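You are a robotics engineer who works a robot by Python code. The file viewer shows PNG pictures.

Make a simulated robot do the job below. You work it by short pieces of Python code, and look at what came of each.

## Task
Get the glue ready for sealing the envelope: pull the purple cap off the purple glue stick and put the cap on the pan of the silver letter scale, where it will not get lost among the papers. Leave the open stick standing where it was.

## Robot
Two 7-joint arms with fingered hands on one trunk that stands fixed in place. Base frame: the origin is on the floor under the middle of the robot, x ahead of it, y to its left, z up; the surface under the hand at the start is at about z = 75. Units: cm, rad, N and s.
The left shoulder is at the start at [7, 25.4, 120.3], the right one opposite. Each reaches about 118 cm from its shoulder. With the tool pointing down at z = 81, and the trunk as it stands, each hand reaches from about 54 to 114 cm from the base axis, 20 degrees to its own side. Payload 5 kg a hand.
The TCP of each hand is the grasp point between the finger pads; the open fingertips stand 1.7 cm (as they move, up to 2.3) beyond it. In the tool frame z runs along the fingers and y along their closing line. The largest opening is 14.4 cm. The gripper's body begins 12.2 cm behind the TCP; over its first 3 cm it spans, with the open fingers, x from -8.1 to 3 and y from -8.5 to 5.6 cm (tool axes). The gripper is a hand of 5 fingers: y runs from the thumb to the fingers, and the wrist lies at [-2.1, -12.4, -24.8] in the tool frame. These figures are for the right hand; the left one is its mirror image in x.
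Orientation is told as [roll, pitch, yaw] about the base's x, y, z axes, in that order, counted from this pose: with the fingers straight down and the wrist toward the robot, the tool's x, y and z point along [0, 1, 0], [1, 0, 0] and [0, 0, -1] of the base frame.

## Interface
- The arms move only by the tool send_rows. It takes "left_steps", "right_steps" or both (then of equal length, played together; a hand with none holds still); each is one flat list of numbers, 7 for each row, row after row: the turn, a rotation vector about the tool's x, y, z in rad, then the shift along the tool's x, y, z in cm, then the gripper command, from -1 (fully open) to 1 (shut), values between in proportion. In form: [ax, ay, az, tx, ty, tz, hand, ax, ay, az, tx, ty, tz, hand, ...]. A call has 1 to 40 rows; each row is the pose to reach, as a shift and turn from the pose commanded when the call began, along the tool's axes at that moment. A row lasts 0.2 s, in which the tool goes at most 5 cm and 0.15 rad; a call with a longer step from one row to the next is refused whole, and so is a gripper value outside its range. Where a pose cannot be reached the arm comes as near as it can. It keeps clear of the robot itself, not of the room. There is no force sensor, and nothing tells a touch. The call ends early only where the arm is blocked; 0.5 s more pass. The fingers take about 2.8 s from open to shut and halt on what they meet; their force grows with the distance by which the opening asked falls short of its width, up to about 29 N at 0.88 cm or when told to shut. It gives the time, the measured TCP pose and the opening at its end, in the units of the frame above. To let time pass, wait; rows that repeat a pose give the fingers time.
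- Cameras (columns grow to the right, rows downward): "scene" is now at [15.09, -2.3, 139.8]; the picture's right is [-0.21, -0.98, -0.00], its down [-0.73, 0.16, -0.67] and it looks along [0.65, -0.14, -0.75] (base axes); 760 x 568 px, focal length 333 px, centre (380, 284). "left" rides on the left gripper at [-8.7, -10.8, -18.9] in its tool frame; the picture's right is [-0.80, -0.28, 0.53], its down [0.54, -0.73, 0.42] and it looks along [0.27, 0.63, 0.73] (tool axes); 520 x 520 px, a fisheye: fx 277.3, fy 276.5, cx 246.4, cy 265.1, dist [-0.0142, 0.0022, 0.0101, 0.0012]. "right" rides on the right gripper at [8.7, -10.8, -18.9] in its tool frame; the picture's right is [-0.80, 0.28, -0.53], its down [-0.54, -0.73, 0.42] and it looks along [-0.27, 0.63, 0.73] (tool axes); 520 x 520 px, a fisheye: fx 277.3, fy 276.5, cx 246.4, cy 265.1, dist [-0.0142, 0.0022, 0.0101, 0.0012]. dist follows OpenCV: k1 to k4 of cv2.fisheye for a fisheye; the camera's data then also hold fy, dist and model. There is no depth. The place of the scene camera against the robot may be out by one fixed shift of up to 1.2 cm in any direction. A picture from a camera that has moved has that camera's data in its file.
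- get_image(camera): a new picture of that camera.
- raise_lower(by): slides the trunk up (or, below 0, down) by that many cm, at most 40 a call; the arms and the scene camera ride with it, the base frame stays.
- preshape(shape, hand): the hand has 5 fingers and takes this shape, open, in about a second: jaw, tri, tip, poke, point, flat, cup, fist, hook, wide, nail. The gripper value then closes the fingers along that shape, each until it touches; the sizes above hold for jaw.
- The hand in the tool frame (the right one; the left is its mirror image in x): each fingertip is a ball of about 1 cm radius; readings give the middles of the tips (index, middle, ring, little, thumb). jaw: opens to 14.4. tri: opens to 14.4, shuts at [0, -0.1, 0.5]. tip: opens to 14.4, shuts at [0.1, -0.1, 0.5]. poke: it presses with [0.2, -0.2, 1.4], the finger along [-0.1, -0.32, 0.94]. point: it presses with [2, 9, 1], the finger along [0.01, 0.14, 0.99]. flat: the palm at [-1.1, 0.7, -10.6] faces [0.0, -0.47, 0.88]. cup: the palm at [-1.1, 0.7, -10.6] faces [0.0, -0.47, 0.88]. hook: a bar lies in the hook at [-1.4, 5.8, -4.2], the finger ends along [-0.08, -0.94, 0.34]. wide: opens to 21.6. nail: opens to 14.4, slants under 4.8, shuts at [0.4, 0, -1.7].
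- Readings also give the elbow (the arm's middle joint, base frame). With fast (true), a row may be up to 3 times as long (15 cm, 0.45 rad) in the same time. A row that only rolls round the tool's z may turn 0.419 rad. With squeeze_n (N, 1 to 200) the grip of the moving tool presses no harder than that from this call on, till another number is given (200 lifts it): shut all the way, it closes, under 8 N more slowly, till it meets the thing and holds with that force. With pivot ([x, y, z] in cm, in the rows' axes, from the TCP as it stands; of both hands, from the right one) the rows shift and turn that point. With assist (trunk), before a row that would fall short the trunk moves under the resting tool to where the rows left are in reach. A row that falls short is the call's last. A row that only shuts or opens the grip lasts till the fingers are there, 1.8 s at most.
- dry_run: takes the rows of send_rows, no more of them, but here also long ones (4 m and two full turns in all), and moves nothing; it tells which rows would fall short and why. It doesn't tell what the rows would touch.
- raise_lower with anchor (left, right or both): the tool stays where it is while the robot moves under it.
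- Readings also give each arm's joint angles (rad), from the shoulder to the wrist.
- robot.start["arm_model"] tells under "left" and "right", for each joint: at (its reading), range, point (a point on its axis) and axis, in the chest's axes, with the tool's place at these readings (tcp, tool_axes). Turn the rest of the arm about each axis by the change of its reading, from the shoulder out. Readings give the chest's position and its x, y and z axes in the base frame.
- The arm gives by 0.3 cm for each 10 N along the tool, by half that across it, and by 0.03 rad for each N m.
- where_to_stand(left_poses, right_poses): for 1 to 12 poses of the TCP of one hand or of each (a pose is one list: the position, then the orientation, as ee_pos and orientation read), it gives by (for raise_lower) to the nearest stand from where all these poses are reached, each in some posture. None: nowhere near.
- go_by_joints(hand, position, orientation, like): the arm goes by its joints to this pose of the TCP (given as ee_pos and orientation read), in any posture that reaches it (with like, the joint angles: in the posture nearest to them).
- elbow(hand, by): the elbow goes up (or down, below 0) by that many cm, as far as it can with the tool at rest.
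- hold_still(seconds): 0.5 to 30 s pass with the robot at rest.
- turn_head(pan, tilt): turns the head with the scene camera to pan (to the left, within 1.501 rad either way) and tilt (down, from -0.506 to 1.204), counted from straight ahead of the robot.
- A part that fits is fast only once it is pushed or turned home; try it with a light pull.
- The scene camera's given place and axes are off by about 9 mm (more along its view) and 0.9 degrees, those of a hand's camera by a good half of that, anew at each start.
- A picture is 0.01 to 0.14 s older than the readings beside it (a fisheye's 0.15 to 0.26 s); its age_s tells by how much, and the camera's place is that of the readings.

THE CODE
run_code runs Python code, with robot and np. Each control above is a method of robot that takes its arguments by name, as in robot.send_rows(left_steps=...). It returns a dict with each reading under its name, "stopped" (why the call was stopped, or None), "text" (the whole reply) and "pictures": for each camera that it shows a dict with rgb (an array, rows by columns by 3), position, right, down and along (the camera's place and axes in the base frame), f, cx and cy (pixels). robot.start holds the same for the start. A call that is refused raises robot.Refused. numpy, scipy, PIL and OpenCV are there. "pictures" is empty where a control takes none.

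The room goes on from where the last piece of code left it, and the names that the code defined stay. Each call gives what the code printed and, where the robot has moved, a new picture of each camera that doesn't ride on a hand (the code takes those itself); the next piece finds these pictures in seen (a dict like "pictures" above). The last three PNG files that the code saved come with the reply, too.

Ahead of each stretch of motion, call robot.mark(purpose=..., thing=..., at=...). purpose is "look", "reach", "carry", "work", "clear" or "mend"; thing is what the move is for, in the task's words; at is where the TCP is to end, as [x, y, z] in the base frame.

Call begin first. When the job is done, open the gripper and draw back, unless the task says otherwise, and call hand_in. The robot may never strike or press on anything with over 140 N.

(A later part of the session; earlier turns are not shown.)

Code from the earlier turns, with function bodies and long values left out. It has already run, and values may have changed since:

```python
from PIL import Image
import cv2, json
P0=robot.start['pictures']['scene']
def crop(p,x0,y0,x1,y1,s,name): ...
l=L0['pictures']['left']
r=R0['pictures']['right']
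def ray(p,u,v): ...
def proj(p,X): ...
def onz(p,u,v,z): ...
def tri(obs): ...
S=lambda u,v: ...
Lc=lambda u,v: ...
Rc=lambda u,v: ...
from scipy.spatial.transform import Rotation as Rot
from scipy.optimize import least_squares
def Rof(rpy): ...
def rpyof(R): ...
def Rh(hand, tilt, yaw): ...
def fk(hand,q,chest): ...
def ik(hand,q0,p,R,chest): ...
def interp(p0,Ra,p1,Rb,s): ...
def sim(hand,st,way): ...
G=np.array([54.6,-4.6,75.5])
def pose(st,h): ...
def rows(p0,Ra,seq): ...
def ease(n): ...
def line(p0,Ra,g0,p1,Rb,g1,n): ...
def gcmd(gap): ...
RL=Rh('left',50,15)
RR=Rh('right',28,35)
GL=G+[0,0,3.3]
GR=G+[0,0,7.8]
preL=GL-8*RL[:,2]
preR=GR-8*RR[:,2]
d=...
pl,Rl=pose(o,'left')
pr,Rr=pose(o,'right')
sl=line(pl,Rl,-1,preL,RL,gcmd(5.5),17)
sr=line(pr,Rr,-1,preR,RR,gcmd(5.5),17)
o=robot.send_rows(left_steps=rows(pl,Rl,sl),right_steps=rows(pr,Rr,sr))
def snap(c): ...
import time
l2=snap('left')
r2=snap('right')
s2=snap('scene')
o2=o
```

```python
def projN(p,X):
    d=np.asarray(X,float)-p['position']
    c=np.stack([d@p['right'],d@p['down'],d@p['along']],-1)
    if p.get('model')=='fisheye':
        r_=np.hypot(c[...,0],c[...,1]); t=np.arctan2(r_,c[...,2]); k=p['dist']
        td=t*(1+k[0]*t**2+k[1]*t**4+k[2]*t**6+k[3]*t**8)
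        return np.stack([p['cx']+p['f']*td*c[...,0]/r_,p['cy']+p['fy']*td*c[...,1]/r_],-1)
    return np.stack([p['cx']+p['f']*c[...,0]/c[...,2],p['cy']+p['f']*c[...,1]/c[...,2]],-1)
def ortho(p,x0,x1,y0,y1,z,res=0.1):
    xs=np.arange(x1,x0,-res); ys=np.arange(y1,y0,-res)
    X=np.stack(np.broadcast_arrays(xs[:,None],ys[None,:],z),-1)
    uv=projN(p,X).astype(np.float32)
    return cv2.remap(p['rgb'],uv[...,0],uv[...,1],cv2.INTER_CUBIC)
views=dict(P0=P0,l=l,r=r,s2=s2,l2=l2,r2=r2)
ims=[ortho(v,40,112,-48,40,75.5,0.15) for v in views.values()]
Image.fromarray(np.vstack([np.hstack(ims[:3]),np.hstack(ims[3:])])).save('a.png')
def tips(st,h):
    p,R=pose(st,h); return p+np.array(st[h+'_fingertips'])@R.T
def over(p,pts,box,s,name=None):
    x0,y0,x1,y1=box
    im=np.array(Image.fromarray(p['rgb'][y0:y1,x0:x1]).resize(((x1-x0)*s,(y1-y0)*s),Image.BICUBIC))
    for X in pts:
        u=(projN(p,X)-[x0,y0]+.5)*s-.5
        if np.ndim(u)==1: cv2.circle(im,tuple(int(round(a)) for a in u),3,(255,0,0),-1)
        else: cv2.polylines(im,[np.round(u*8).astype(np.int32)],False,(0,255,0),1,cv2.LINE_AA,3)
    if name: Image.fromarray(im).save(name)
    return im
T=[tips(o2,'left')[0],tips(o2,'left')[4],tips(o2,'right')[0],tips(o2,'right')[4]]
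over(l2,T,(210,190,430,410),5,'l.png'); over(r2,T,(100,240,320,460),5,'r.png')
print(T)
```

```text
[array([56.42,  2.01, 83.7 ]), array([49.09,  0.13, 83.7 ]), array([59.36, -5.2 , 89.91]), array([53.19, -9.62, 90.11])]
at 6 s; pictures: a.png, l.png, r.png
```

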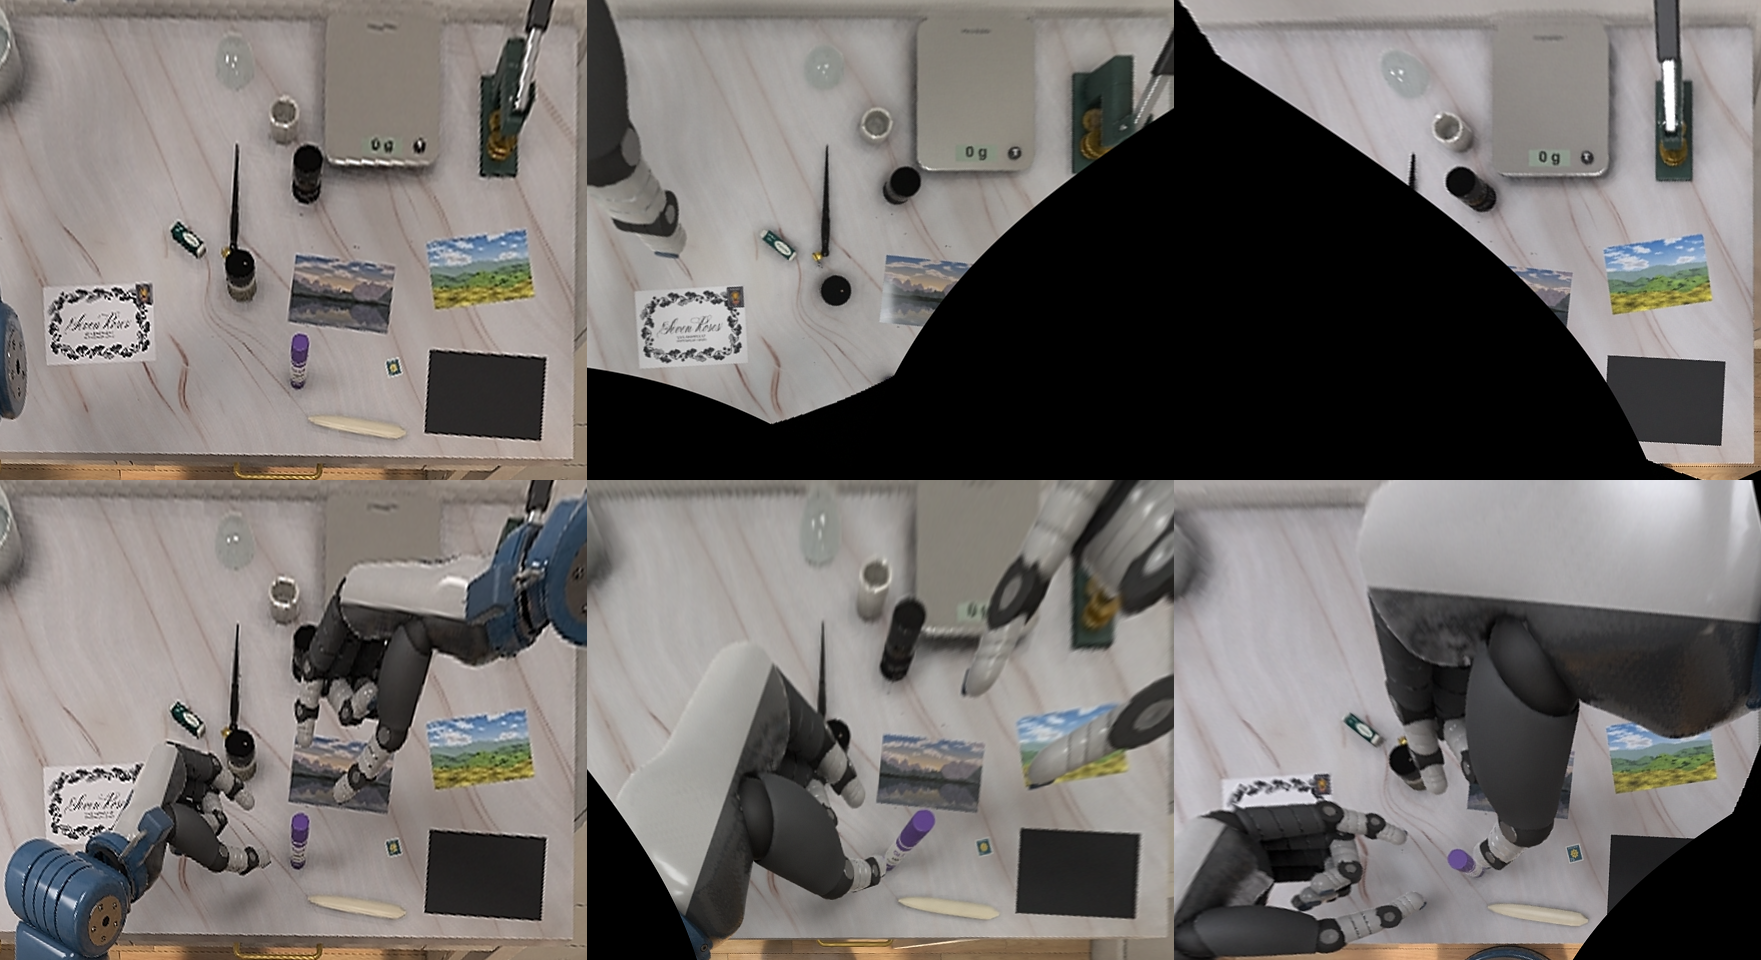

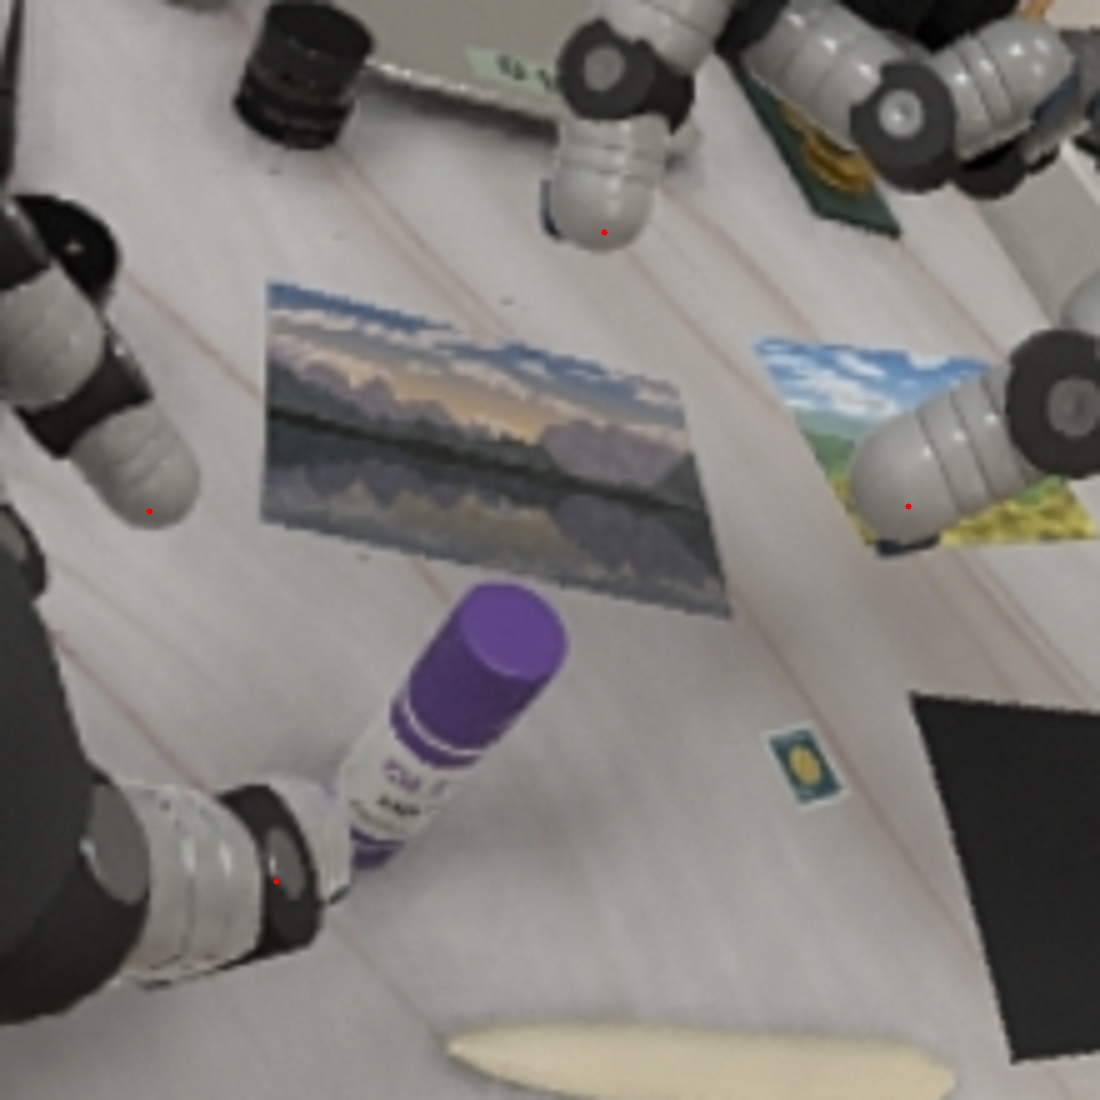

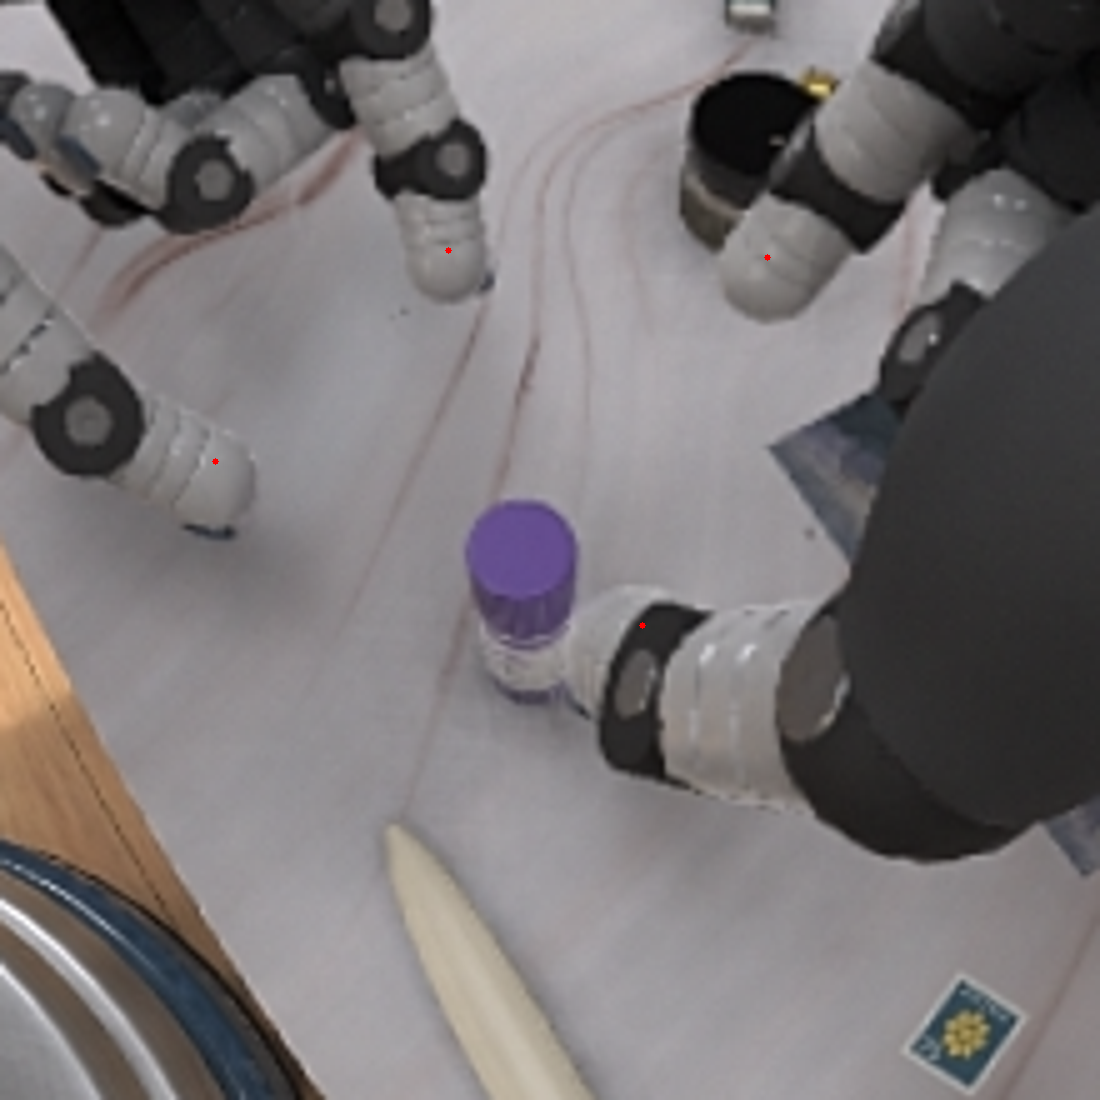

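```python
def o2w(c,rw): return np.array([112-0.15*rw,40-0.15*c])
# flat features, picked in the first ortho picture (col,row), and the views that see them
feat={'c1TL':((296,256),'P0 l l2'),'c1TR':((395,267),'P0 r l2'),'c1BL':((288,322),'P0 s2 l l2 r2'),'c1BR':((388,333),'P0 s2 l2'),
'c2TL':((427,242),'P0 s2 r l2'),'c2TR':((526,230),'P0 s2 r'),'c2BL':((435,308),'P0 s2 r r2'),'c2BR':((535,297),'P0 s2 r r2'),
'bTL':((430,351),'P0 s2 r l2 r2'),'bTR':((546,355),'P0 s2 r l2'),'bBL':((425,432),'P0 s2 l2'),'bBR':((541,439),'P0 s2 r l2'),
'stamp':((393,367),'P0 s2 l2 r2'),'envst':((144,294),'P0 l r2'),'envTL':((56,298),'P0 s2 l'),'envBL':((58,352),'P0 l'),'envBR':((143,350),'P0 l'),
'c2m':((482,268),'P0 s2 r'),'c1m':((340,290),'P0 l2')}
def patch(p,c,z,h,res=0.05):
    g=ortho(p,c[0]-h,c[0]+h,c[1]-h,c[1]+h,z,res).astype(np.float32)
    return cv2.GaussianBlur(g,(0,0),2.5)
def match(pref,pv,c,z=75.5,h=1.6,m=1.5,res=0.05):
    t=patch(pref,c,z,h); b=patch(pv,c,z,h+m)
    s=cv2.matchTemplate(b,t,cv2.TM_CCOEFF_NORMED); _,mx,_,(j,i)=cv2.minMaxLoc(s)
    return np.array([c[0]+m-i*res,c[1]+m-j*res,z]),mx
obs=[]
for n,(cr,vs) in feat.items():
    c=o2w(*cr); s=n
    for v in vs.split():
        X,mx=match(P0,views[v],c)
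        s+=' %s(%.2f %.2f|%.2f)'%(v,X[0]-c[0],X[1]-c[1],mx)
        if mx>0.8: obs.append((n,v,projN(views[v],X)))
    print(s)
over(s2,T,(290,255,410,375),9,'a.png')
```

```text
c1TL P0(0.00 0.00|1.00) l(0.00 -0.60|0.97) l2(0.10 -0.10|0.97)
c1TR P0(0.00 0.00|1.00) r(-0.90 -0.50|0.96) l2(0.40 -0.40|0.95)
c1BL P0(0.00 0.00|1.00) s2(-0.05 0.00|0.98) l(-0.10 1.30|0.62) l2(-0.15 -0.20|0.97) r2(-1.10 -0.75|0.97)
c1BR P0(0.00 0.00|1.00) s2(0.00 0.00|0.99) l2(0.15 -0.40|0.98)
c2TL P0(0.00 0.00|1.00) s2(0.00 -0.05|0.98) r(-0.80 -0.50|0.89) l2(0.60 -0.50|0.89)
c2TR P0(0.00 0.00|1.00) s2(0.00 0.00|0.98) r(-0.60 -0.50|0.95)
c2BL P0(0.00 0.00|1.00) s2(-0.05 0.00|0.98) r(-0.80 -0.55|0.99) r2(-0.65 -1.00|0.97)
c2BR P0(0.00 0.00|1.00) s2(0.00 0.00|0.99) r(-0.55 -0.60|0.97) r2(-0.35 -1.30|0.98)
bTL P0(0.00 0.00|1.00) s2(0.00 0.00|1.00) r(-0.85 -0.60|0.99) l2(0.20 -0.55|0.99) r2(-0.75 -1.10|0.99)
bTR P0(0.00 0.00|1.00) s2(0.00 0.00|1.00) r(-0.55 -0.80|0.99) l2(0.55 -1.05|0.98)
bBL P0(0.00 0.00|1.00) s2(0.00 0.00|1.00) l2(0.00 -0.60|0.99)
bBR P0(0.00 0.00|1.00) s2(0.00 0.00|1.00) r(-0.75 -0.90|1.00) l2(0.25 -1.05|0.99)
stamp P0(0.00 0.00|1.00) s2(0.00 0.00|0.98) l2(0.05 -0.50|0.95) r2(-0.90 -1.05|0.96)
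envst P0(0.00 0.00|0.98) l(-0.40 -0.65|0.91) r2(-1.50 -0.65|0.90)
envTL P0(0.00 0.00|1.00) s2(0.00 0.00|0.99) l(-0.60 -0.75|0.99)
envBL P0(0.00 -0.00|1.00) l(-0.60 -0.85|0.96)
envBR P0(0.00 0.00|1.00) l(-0.40 -0.75|0.96)
c2m P0(0.00 0.00|1.00) s2(0.00 -0.05|1.00) r(-0.70 -0.50|0.97)
c1m P0(0.00 0.00|1.00) l2(0.15 -0.25|0.98)
at 6 s; pictures: a.png
```

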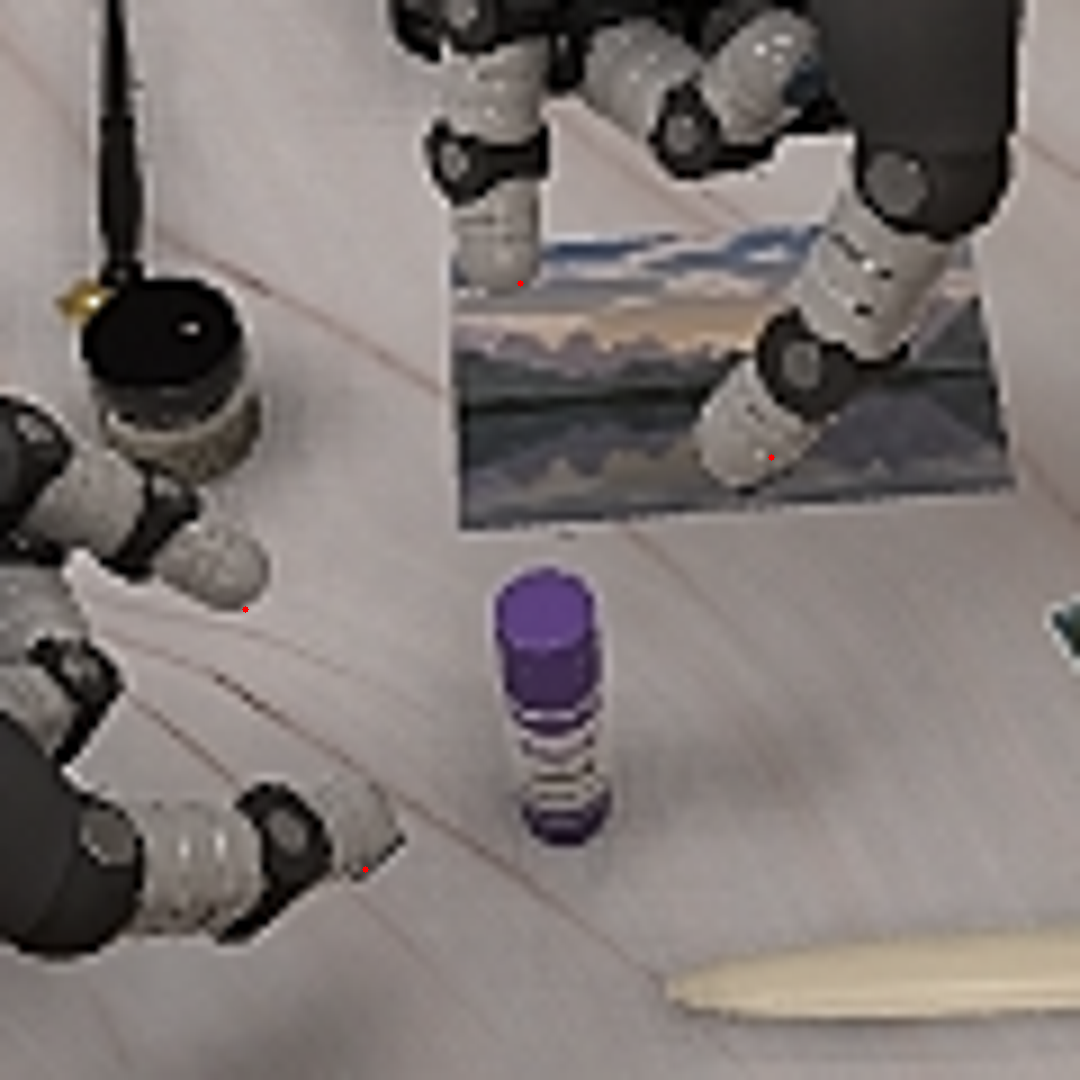

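```python
def px(u,v,org,s): return np.array([org[0]+(u+.5)/s-.5,org[1]+(v+.5)/s-.5])
camof=lambda v:{'P':0,'s':0,'l':1,'r':2}[v[0]]
def fix(p,e):
    M=np.array([p['right'],p['down'],p['along']]).T
    U,_,Vt=np.linalg.svd(M); M=U@Vt
    q=dict(p); q['position']=p['position']+M@e[:3]
    M2=M@Rot.from_rotvec(e[3:6]).as_matrix()
    q['right'],q['down'],q['along']=M2.T
    return q
known=[(T[0],'l2',px(153,480,(210,190),5),1),(T[2],'l2',px(604,200,(210,190),5),1),(T[3],'l2',px(903,487,(210,190),5),1),(T[1],'l2',px(290,838,(210,190),5),2),
(T[2],'r2',px(768,270,(100,240),5),1),(T[0],'r2',px(445,263,(100,240),5),1),(T[1],'r2',px(210,480,(100,240),5),1),(T[3],'r2',px(632,653,(100,240),5),2),
(T[0],'s2',px(228,568,(290,255),9),.7),(T[1],'s2',px(348,825,(290,255),9),1),(T[2],'s2',px(497,250,(290,255),9),.7),(T[3],'s2',px(745,438,(290,255),9),.7)]
free=[('cap','l2',px(511,633,(210,190),5)),('cap','r2',px(522,549,(100,240),5)),('cap','s2',px(545,610,(290,255),9)),('cap','P0',px(366,330,(330,305),18)),
('T','P0',np.array(S(577,293)[1:])),('T','l',np.array(Lc(963,404)[1:])),('T','r',np.array(Rc(204,408)[1:])),
('logo','P0',np.array(S(458,167)[1:])),('logo','l',np.array(Lc(807,330)[1:])),('logo','r',np.array(Rc(264,291)[1:]))]
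init={'cap':[54.6,-4.6,84],'T':[88,-22,77],'logo':[105,-17,77]}
def BA():
    fn=sorted({a[0] for a in obs}); gn=sorted({a[0] for a in free}); vn=list(views)
    x0=np.r_[np.zeros(18),75.5,np.concatenate([onz(views[[a for a in obs if a[0]==n][0][1]],*[a for a in obs if a[0]==n][0][2],75.5)[:2] for n in fn]),np.concatenate([init[n] for n in gn]),np.zeros(6*len(vn))]
    i1=19+2*len(fn); i2=i1+3*len(gn)
    def cams(x): return {v:fix(views[v],x[6*camof(v):6*camof(v)+6]+x[i2+6*k:i2+6*k+6]) for k,v in enumerate(vn)}
    def f(x):
        V=cams(x); res=[]
        for n,v,u in obs:
            k=19+2*fn.index(n); res+=list((projN(V[v],[x[k],x[k+1],x[18]])-u)/0.4)
        for X,v,u,w in known: res+=list((projN(V[v],X)-u)/w)
        for n,v,u in free:
            k=i1+3*gn.index(n); res+=list((projN(V[v],x[k:k+3])-u)/0.5)
        res+=list(x[:18]/np.r_[[.9]*3,[.012]*3,[.35]*3,[.007]*3,[.35]*3,[.007]*3])
        res+=list(x[i2:]/np.tile(np.r_[[.04]*3,[.0015]*3],len(vn)))
        return np.array(res)
    s=least_squares(f,x0,loss='soft_l1',f_scale=2); x=s.x
    sd=np.sqrt(np.diag(np.linalg.inv(s.jac.T@s.jac)))
    print('rms',np.sqrt(np.mean(s.fun**2)),'table',x[18].round(2),sd[18].round(2))
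    E=x[:18].reshape(3,6); print(np.c_[E[:,:3],np.degrees(E[:,3:])])
    pts={n:x[i1+3*k:i1+3*k+3] for k,n in enumerate(gn)}
    for k,n in enumerate(gn): print(n,pts[n],sd[i1+3*k:i1+3*k+3])
    V=cams(x)
    print([ (v,(projN(V[v],X)-u).round(1).tolist()) for X,v,u,w in known])
    return E,x[18],pts,V
E,zt,pts,V=BA()
def circ(c,z,rad):
    a=np.linspace(0,2*np.pi,50); return np.c_[c[0]+rad*np.cos(a),c[1]+rad*np.sin(a),np.full(50,z)]
c=pts['cap']
cs=[circ(c,c[2],1.05),circ(c,c[2]-2.6,1.05),circ(c,zt,1.0)]
a=over(V['l2'],cs,(265,295,345,375),10); b=over(V['r2'],cs,(165,320,245,400),10); d=over(V['s2'],cs,(331,314,371,354),20)
Image.fromarray(np.hstack([a,b,d])).save('a.png')
```

```text
rms 0.4312204994812935 table 75.1 0.11
[[ 0.78  0.44 -0.76 -0.09 -0.29 -0.76]
 [ 0.05  0.34 -0.08 -0.49 -0.21  0.17]
 [ 0.17 -0.07  0.6   0.24 -0.33  0.15]]
T [ 87.87 -22.4   76.8 ] [0.18 0.12 0.2 ]
cap [53.94 -4.96 83.63] [0.07 0.05 0.1 ]
logo [105.65 -16.65  76.59] [0.27 0.15 0.24]
[('l2', [-0.5, 0.1]), ('l2', [-0.1, 0.3]), ('l2', [0.9, -2.7]), ('l2', [-2.7, 2.0]), ('r2', [-0.2, 0.2]), ('r2', [-0.2, -0.1]), ('r2', [-0.7, -0.4]), ('r2', [1.1, -0.6]), ('s2', [0.2, 0.5]), ('s2', [-0.6, 0.5]), ('s2', [0.7, 0.4]), ('s2', [0.3, -1.1])]
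at 6 s; pictures: none, as the robot has not moved
```

View /workdir/runs/start0/a.png

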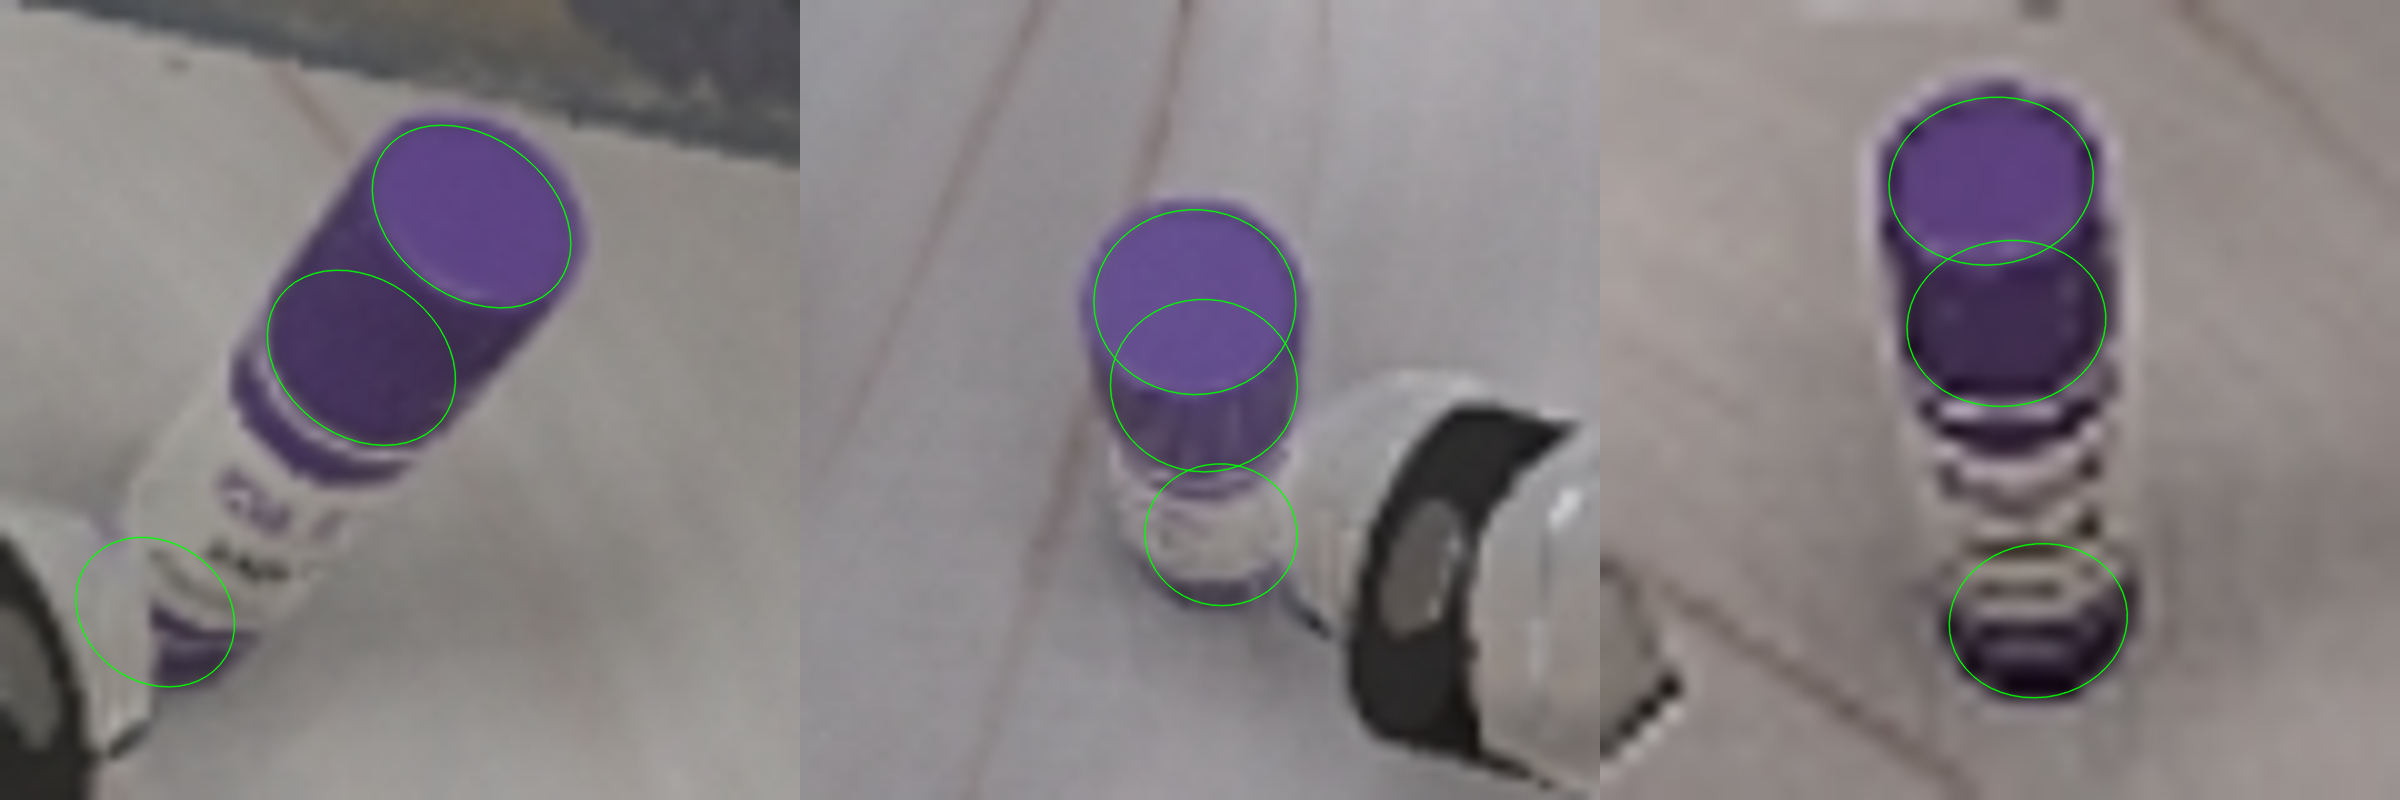

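```python
C=np.array([53.94,-4.96,0])
mid=np.array([0,-0.08,0.5])
GL=C+[0,0,78.2]-RL@mid; GR=C+[0,0,82.6]-RR@mid
pl,Rl=pose(o,'left'); pr,Rr=pose(o,'right')
sl=line(pl,Rl,gcmd(5.5),GL,RL,gcmd(4.2),8); sr=line(pr,Rr,gcmd(5.5),GR,RR,gcmd(4.2),8)
d=robot.dry_run(left_steps=rows(pl,Rl,sl),right_steps=rows(pr,Rr,sr)); print(d['text'])
if 'every row is in reach' in d['text']:
    robot.mark(purpose="reach",thing="purple glue stick and its cap",at=[float(x) for x in GR])
    o=robot.send_rows(left_steps=rows(pl,Rl,sl),right_steps=rows(pr,Rr,sr))
    print(o['text']); print(GL,GR)
    time.sleep(0.3)
    l3=snap('left'); r3=snap('right'); s3=snap('scene'); o3=o
    T3=[tips(o,'left')[0],tips(o,'left')[4],tips(o,'right')[0],tips(o,'right')[4]]
    print((T3[0]+T3[1])/2,(T3[2]+T3[3])/2)
    cs=[circ(c,c[2],1.15),circ(c,c[2]-2.55,1.15),circ(c,zt,1.1)]
    over(fix(l3,E[1]),T3+cs,(180,200,400,420),5,'l.png'); over(fix(r3,E[2]),T3+cs,(120,220,340,440),5,'r.png')
    over(fix(s3,E[0]),T3+cs,(290,275,410,395),8,'a.png')
```

```text
every row is in reach
left fingertips at the last pose, as now bent (base frame): [[57.6, -4.1, 78.2], [52.0, 0.9, 81.9], [50.9, 3.1, 80.8], [50.2, 4.7, 80.1], [50.3, -6.0, 78.3]]
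right fingertips at the last pose, as now bent (base frame): [[57.1, -2.7, 82.4], [56.2, -8.9, 88.3], [57.2, -11.2, 88.2], [58.2, -12.9, 88.2], [50.9, -7.2, 82.6]]
time_s: 8.5
left_ee_pos: [54.06, -4.63, 78.55]
left_orientation: [-0.874, 0.002, 0.264]
left_finger_gap: 4.48
left_shape: tip
left_fingertips: [[0.04, 3.22, 0.58], [1.18, -0.58, -6.78], [3.63, -1.05, -7.9], [5.19, -1.25, -8.85], [0.0, -3.3, 0.42]]
left_joint angles: [-0.14, 0.201, -0.494, 2.325, 0.075, -1.068, 1.157]
left_elbow: [3.53, 33.16, 74.33]
right_ee_pos: [54.21, -5.14, 82.95]
right_orientation: [0.492, -0.005, 0.61]
right_finger_gap: 4.14
right_shape: tip
right_fingertips: [[0.09, 3.03, 0.57], [-1.23, -0.59, -6.63], [-3.49, -0.98, -7.84], [-5.17, -1.19, -8.65], [0.01, -3.23, 0.39]]
right_joint angles: [0.639, 0.859, -0.878, 2.199, -2.002, 1.023, -2.531]
right_elbow: [28.44, -59.05, 95.55]
left joints allow a turn about the tool's z of: [5.585, -0.524]
right joints allow a turn about the tool's z of: [5.76, -0.175]
trunk travel left (down, up): [-30.0, 64.0]
chest position: [0.44, -0.1, 120.44]
chest axes: [[1.0, 0.0, -0.0035], [0.0, 1.0, 0.001], [0.0035, -0.001, 1.0]]
head pan, tilt: [-0.215, 0.838]
[53.92 -4.57 78.52] [54.14 -5.11 83.04]
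[54.12 -5.   78.21] [53.97 -4.97 82.55]
at 8 s; pictures: scene, l.png, r.png, a.png
```

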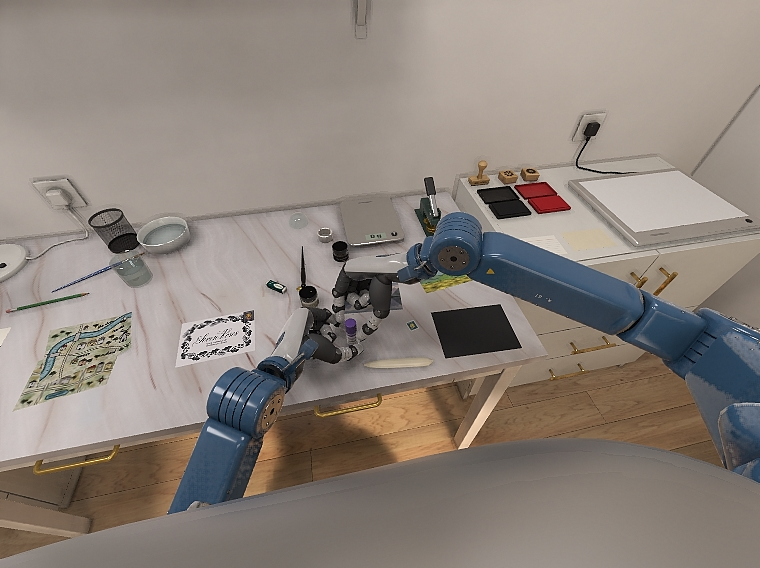

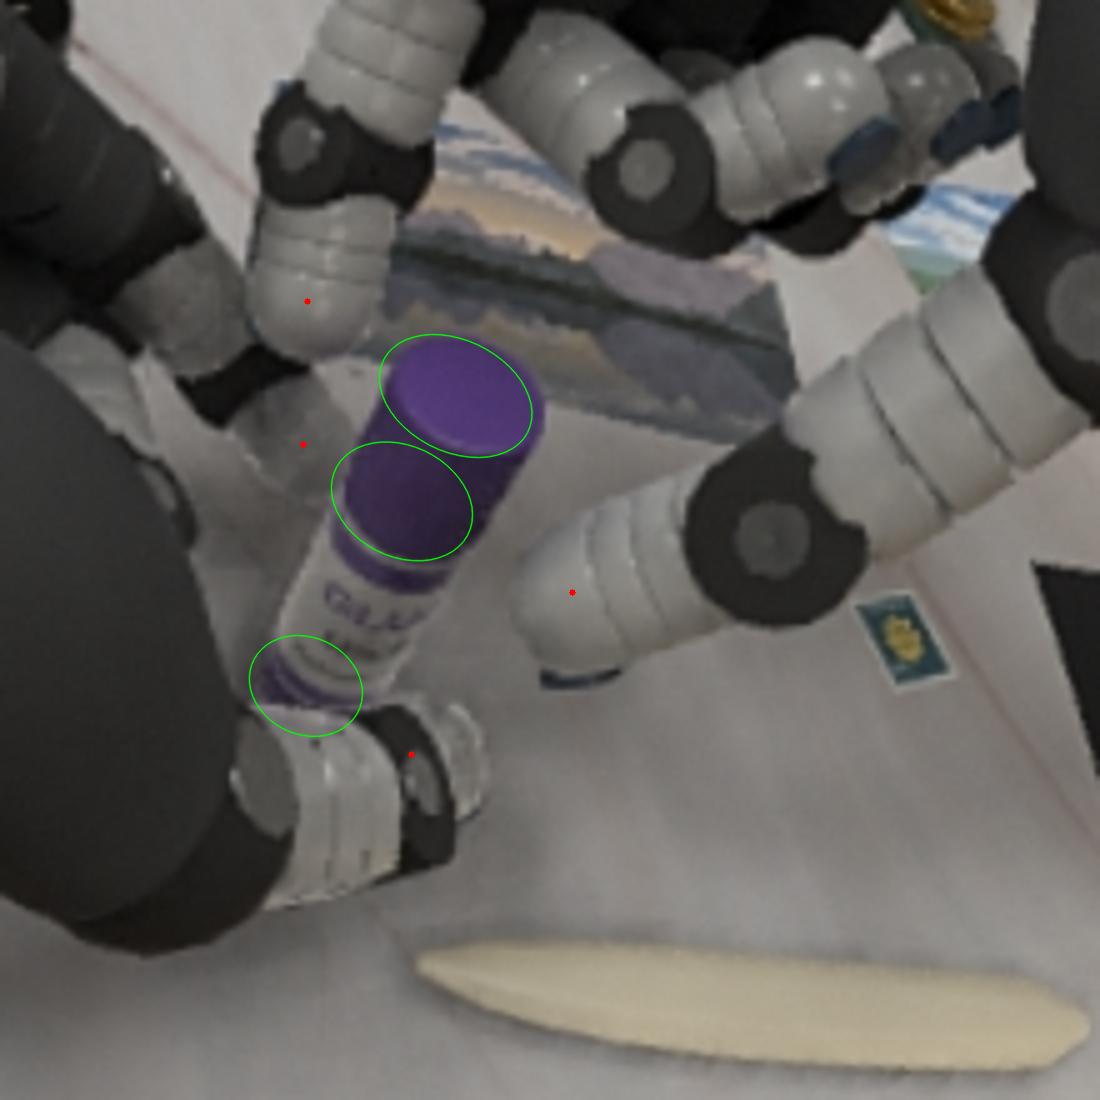

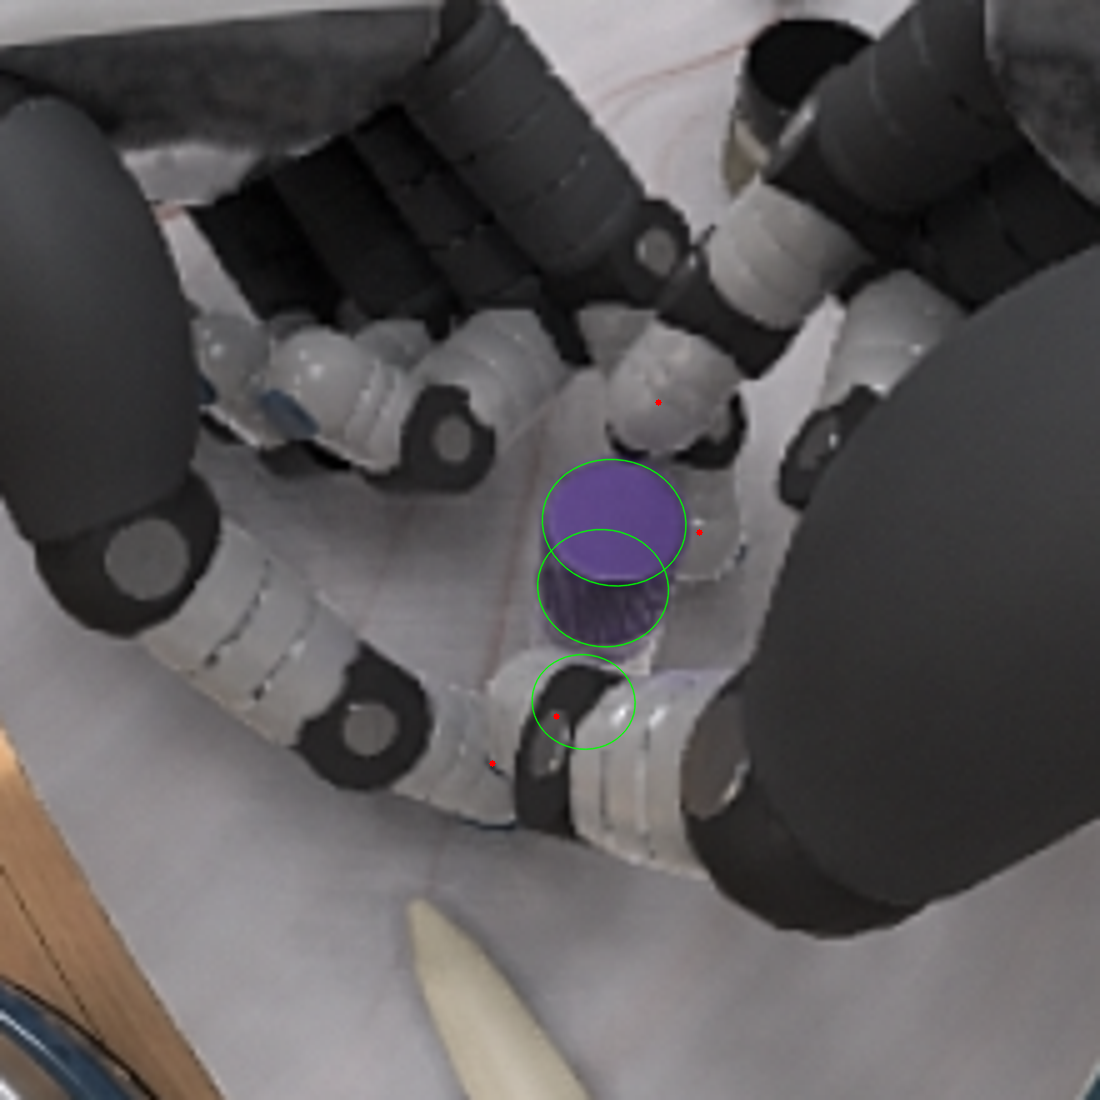

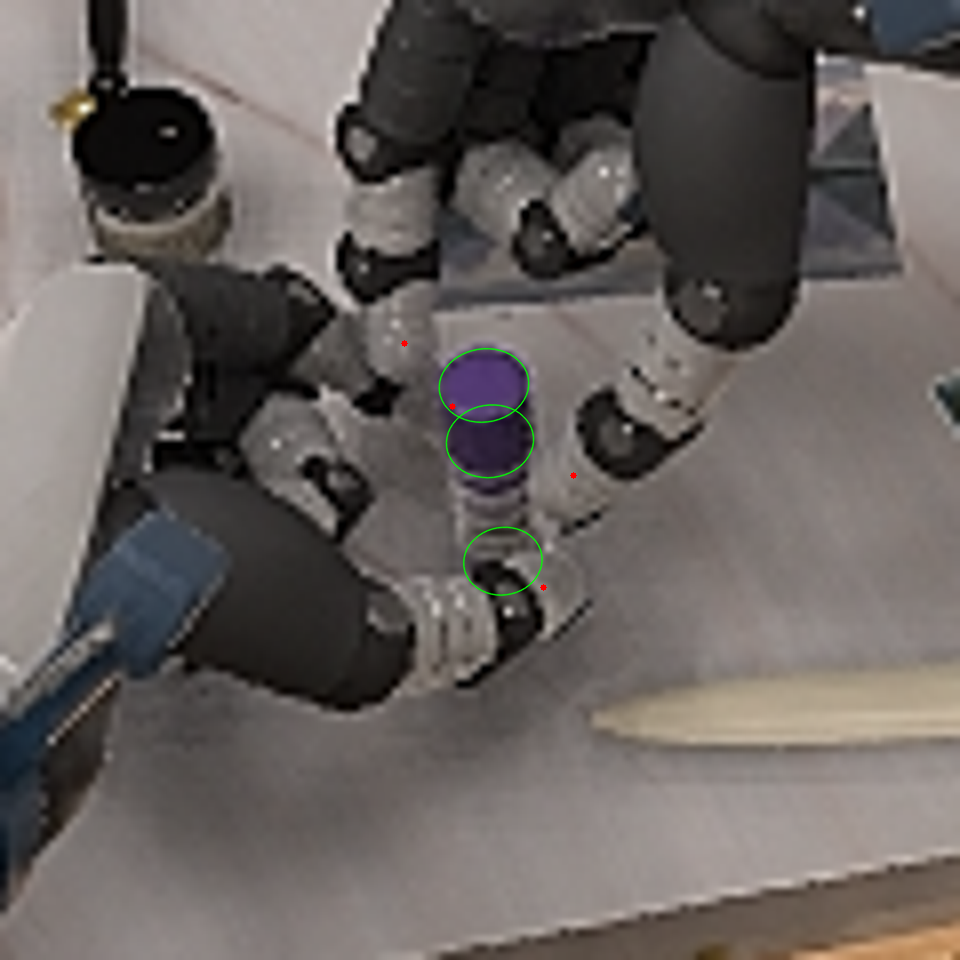

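```python
robot.mark(purpose="work",thing="purple glue stick (hold its body)",at=[float(x) for x in GL])
st=[]
for g in (gcmd(3.2),gcmd(2.3),gcmd(1.4),1.0): st+=[0,0,0,0,-0.12,0,float(g)]
o=robot.send_rows(left_steps=st,squeeze_n=26)
print(o['text'])
time.sleep(0.3)
def look(o,extra=()):
    a=snap('left'); b=snap('right'); s=snap('scene')
    T_=[tips(o,'left')[0],tips(o,'left')[4],tips(o,'right')[0],tips(o,'right')[4]]
    print('mids',(T_[0]+T_[1])/2,(T_[2]+T_[3])/2)
    over(fix(a,E[1]),T_+list(extra),(180,200,400,420),5,'l.png'); over(fix(b,E[2]),T_+list(extra),(120,220,340,440),5,'r.png')
    return fix(a,E[1]),fix(b,E[2]),fix(s,E[0])
l4,r4,s4=look(o,cs)
```

```text
time_s: 10.5
left_ee_pos: [53.91, -4.68, 78.47]
left_orientation: [-0.874, 0.002, 0.264]
left_finger_gap: 2.06
left_shape: tip
left_fingertips: [[-0.17, 1.68, 0.51], [1.16, -0.49, -7.7], [3.53, -0.84, -8.63], [5.22, -0.98, -9.63], [0.03, -1.96, 0.38]]
left_joint angles: [-0.143, 0.201, -0.494, 2.327, 0.072, -1.068, 1.157]
left_elbow: [3.43, 33.13, 74.42]
right_ee_pos: [54.21, -5.15, 82.96]
right_orientation: [0.492, -0.005, 0.61]
right_finger_gap: 4.14
right_shape: tip
right_fingertips: [[0.09, 3.03, 0.57], [-1.23, -0.59, -6.63], [-3.49, -0.98, -7.84], [-5.17, -1.19, -8.65], [0.01, -3.23, 0.39]]
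right_joint angles: [0.639, 0.859, -0.878, 2.199, -2.002, 1.023, -2.531]
right_elbow: [28.44, -59.05, 95.55]
left joints allow a turn about the tool's z of: [5.585, -0.524]
trunk travel left (down, up): [-30.0, 64.0]
chest position: [0.44, -0.1, 120.44]
chest axes: [[1.0, 0.0, -0.0035], [0.0, 1.0, 0.001], [0.0035, -0.001, 1.0]]
head pan, tilt: [-0.215, 0.838]
mids [53.88 -5.09 78.24] [53.97 -4.98 82.56]
at 10 s; pictures: scene, l.png, r.png
```

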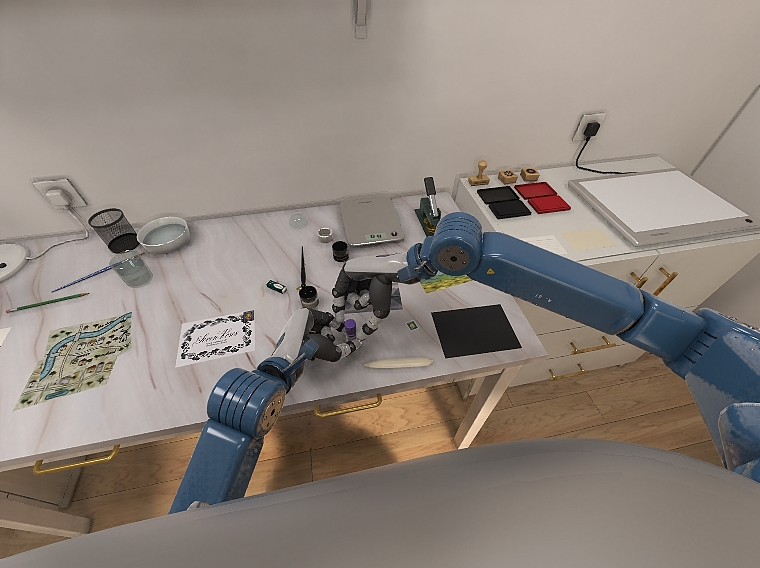

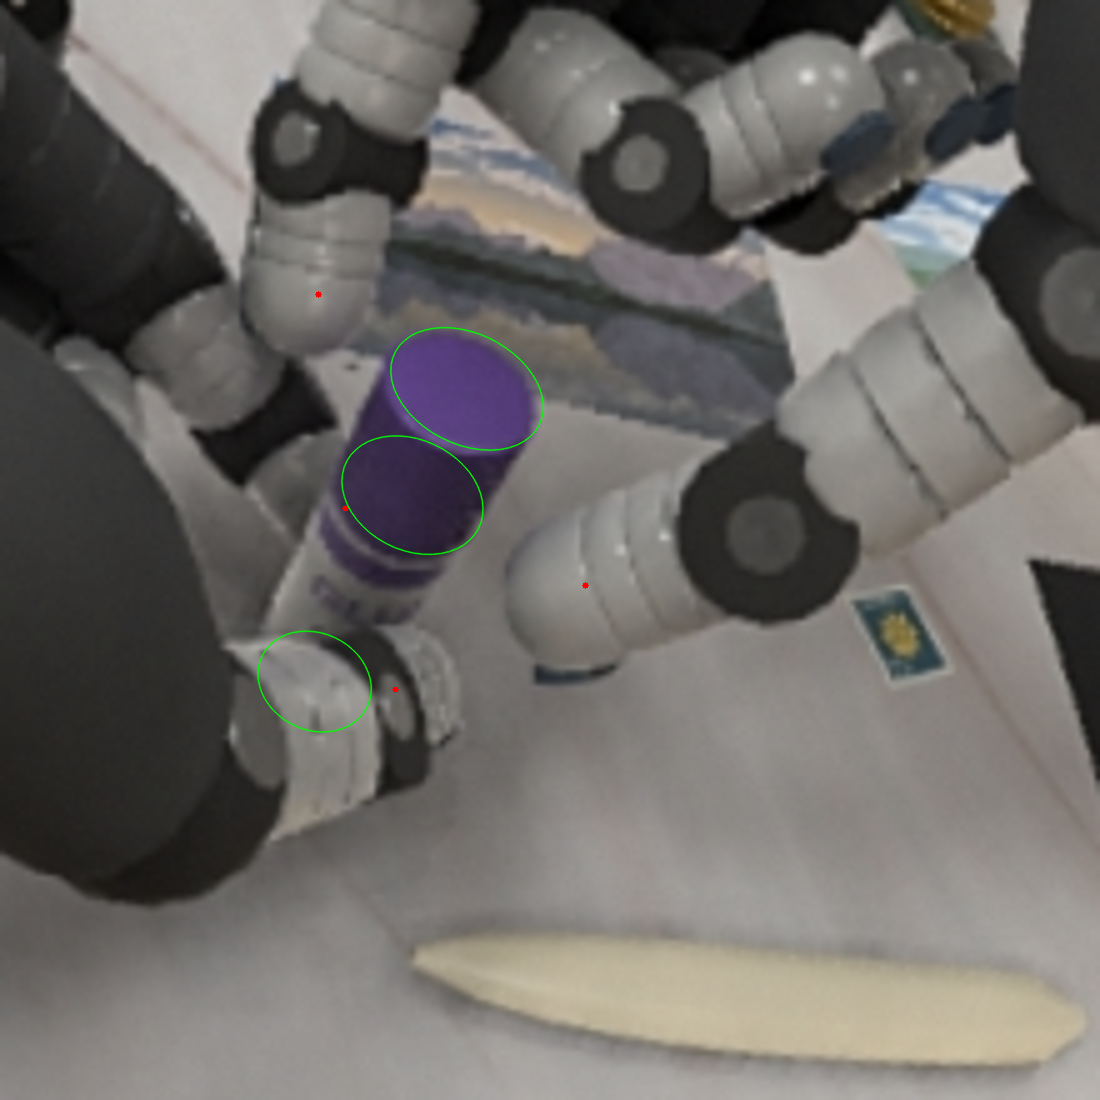

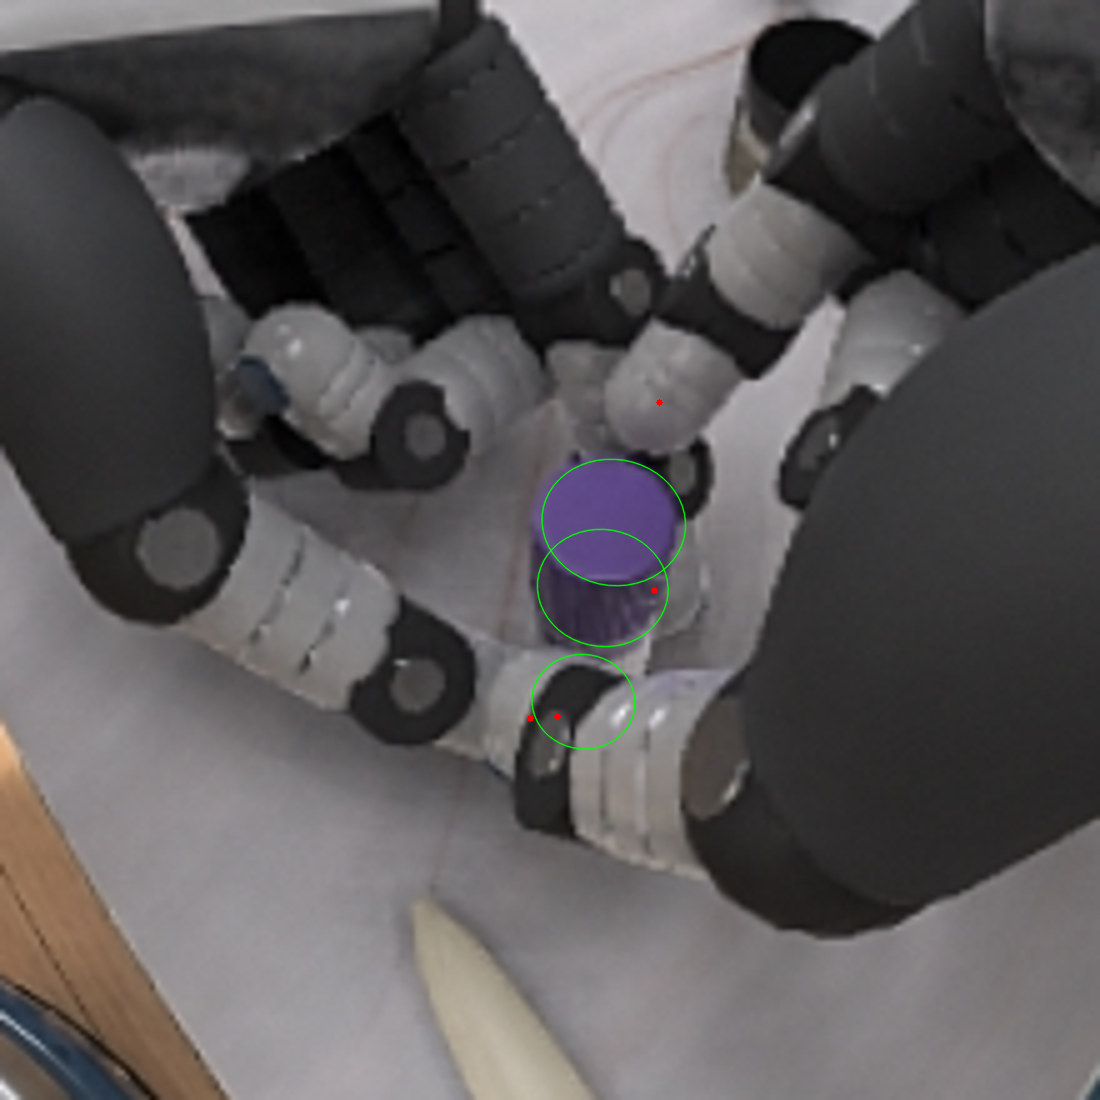

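```python
robot.mark(purpose="reach",thing="purple cap",at=[float(x) for x in GR])
pr,Rr=pose(o,'right')
dv=Rr.T@np.array([-0.1,0.06,0.02])
st=[]
for g in (gcmd(3.2),gcmd(2.3),gcmd(1.4),1.0): st+=[0,0,0,*[float(x) for x in dv],float(g)]
o=robot.send_rows(right_steps=st,squeeze_n=26)
print(o['text'])
time.sleep(0.3)
l5,r5,s5=look(o,cs); o5=o
```

```text
time_s: 12.6
left_ee_pos: [53.91, -4.7, 78.46]
left_orientation: [-0.874, 0.002, 0.264]
left_finger_gap: 2.05
left_shape: tip
left_fingertips: [[-0.07, 1.74, 0.5], [1.19, -0.22, -8.3], [3.61, -0.61, -9.33], [5.37, -0.82, -9.95], [-0.07, -2.02, 0.41]]
left_joint angles: [-0.143, 0.201, -0.496, 2.327, 0.072, -1.068, 1.157]
left_elbow: [3.61, 33.03, 74.07]
right_ee_pos: [54.07, -5.06, 82.99]
right_orientation: [0.492, -0.005, 0.61]
right_finger_gap: 2.2
right_shape: tip
right_fingertips: [[0.13, 1.84, 0.5], [-1.2, -0.55, -7.73], [-3.48, -0.92, -8.9], [-5.14, -0.89, -9.61], [0.01, -2.12, 0.4]]
right_joint angles: [0.639, 0.857, -0.878, 2.203, -2.004, 1.025, -2.527]
right_elbow: [28.44, -59.05, 95.55]
right joints allow a turn about the tool's z of: [5.76, -0.175]
trunk travel left (down, up): [-30.0, 64.0]
chest position: [0.44, -0.1, 120.44]
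chest axes: [[1.0, 0.0, -0.0035], [0.0, 1.0, 0.001], [0.0035, -0.001, 1.0]]
head pan, tilt: [-0.215, 0.838]
mids [53.88 -5.12 78.22] [53.8  -4.91 82.63]
at 13 s; pictures: scene, l.png, r.png
```

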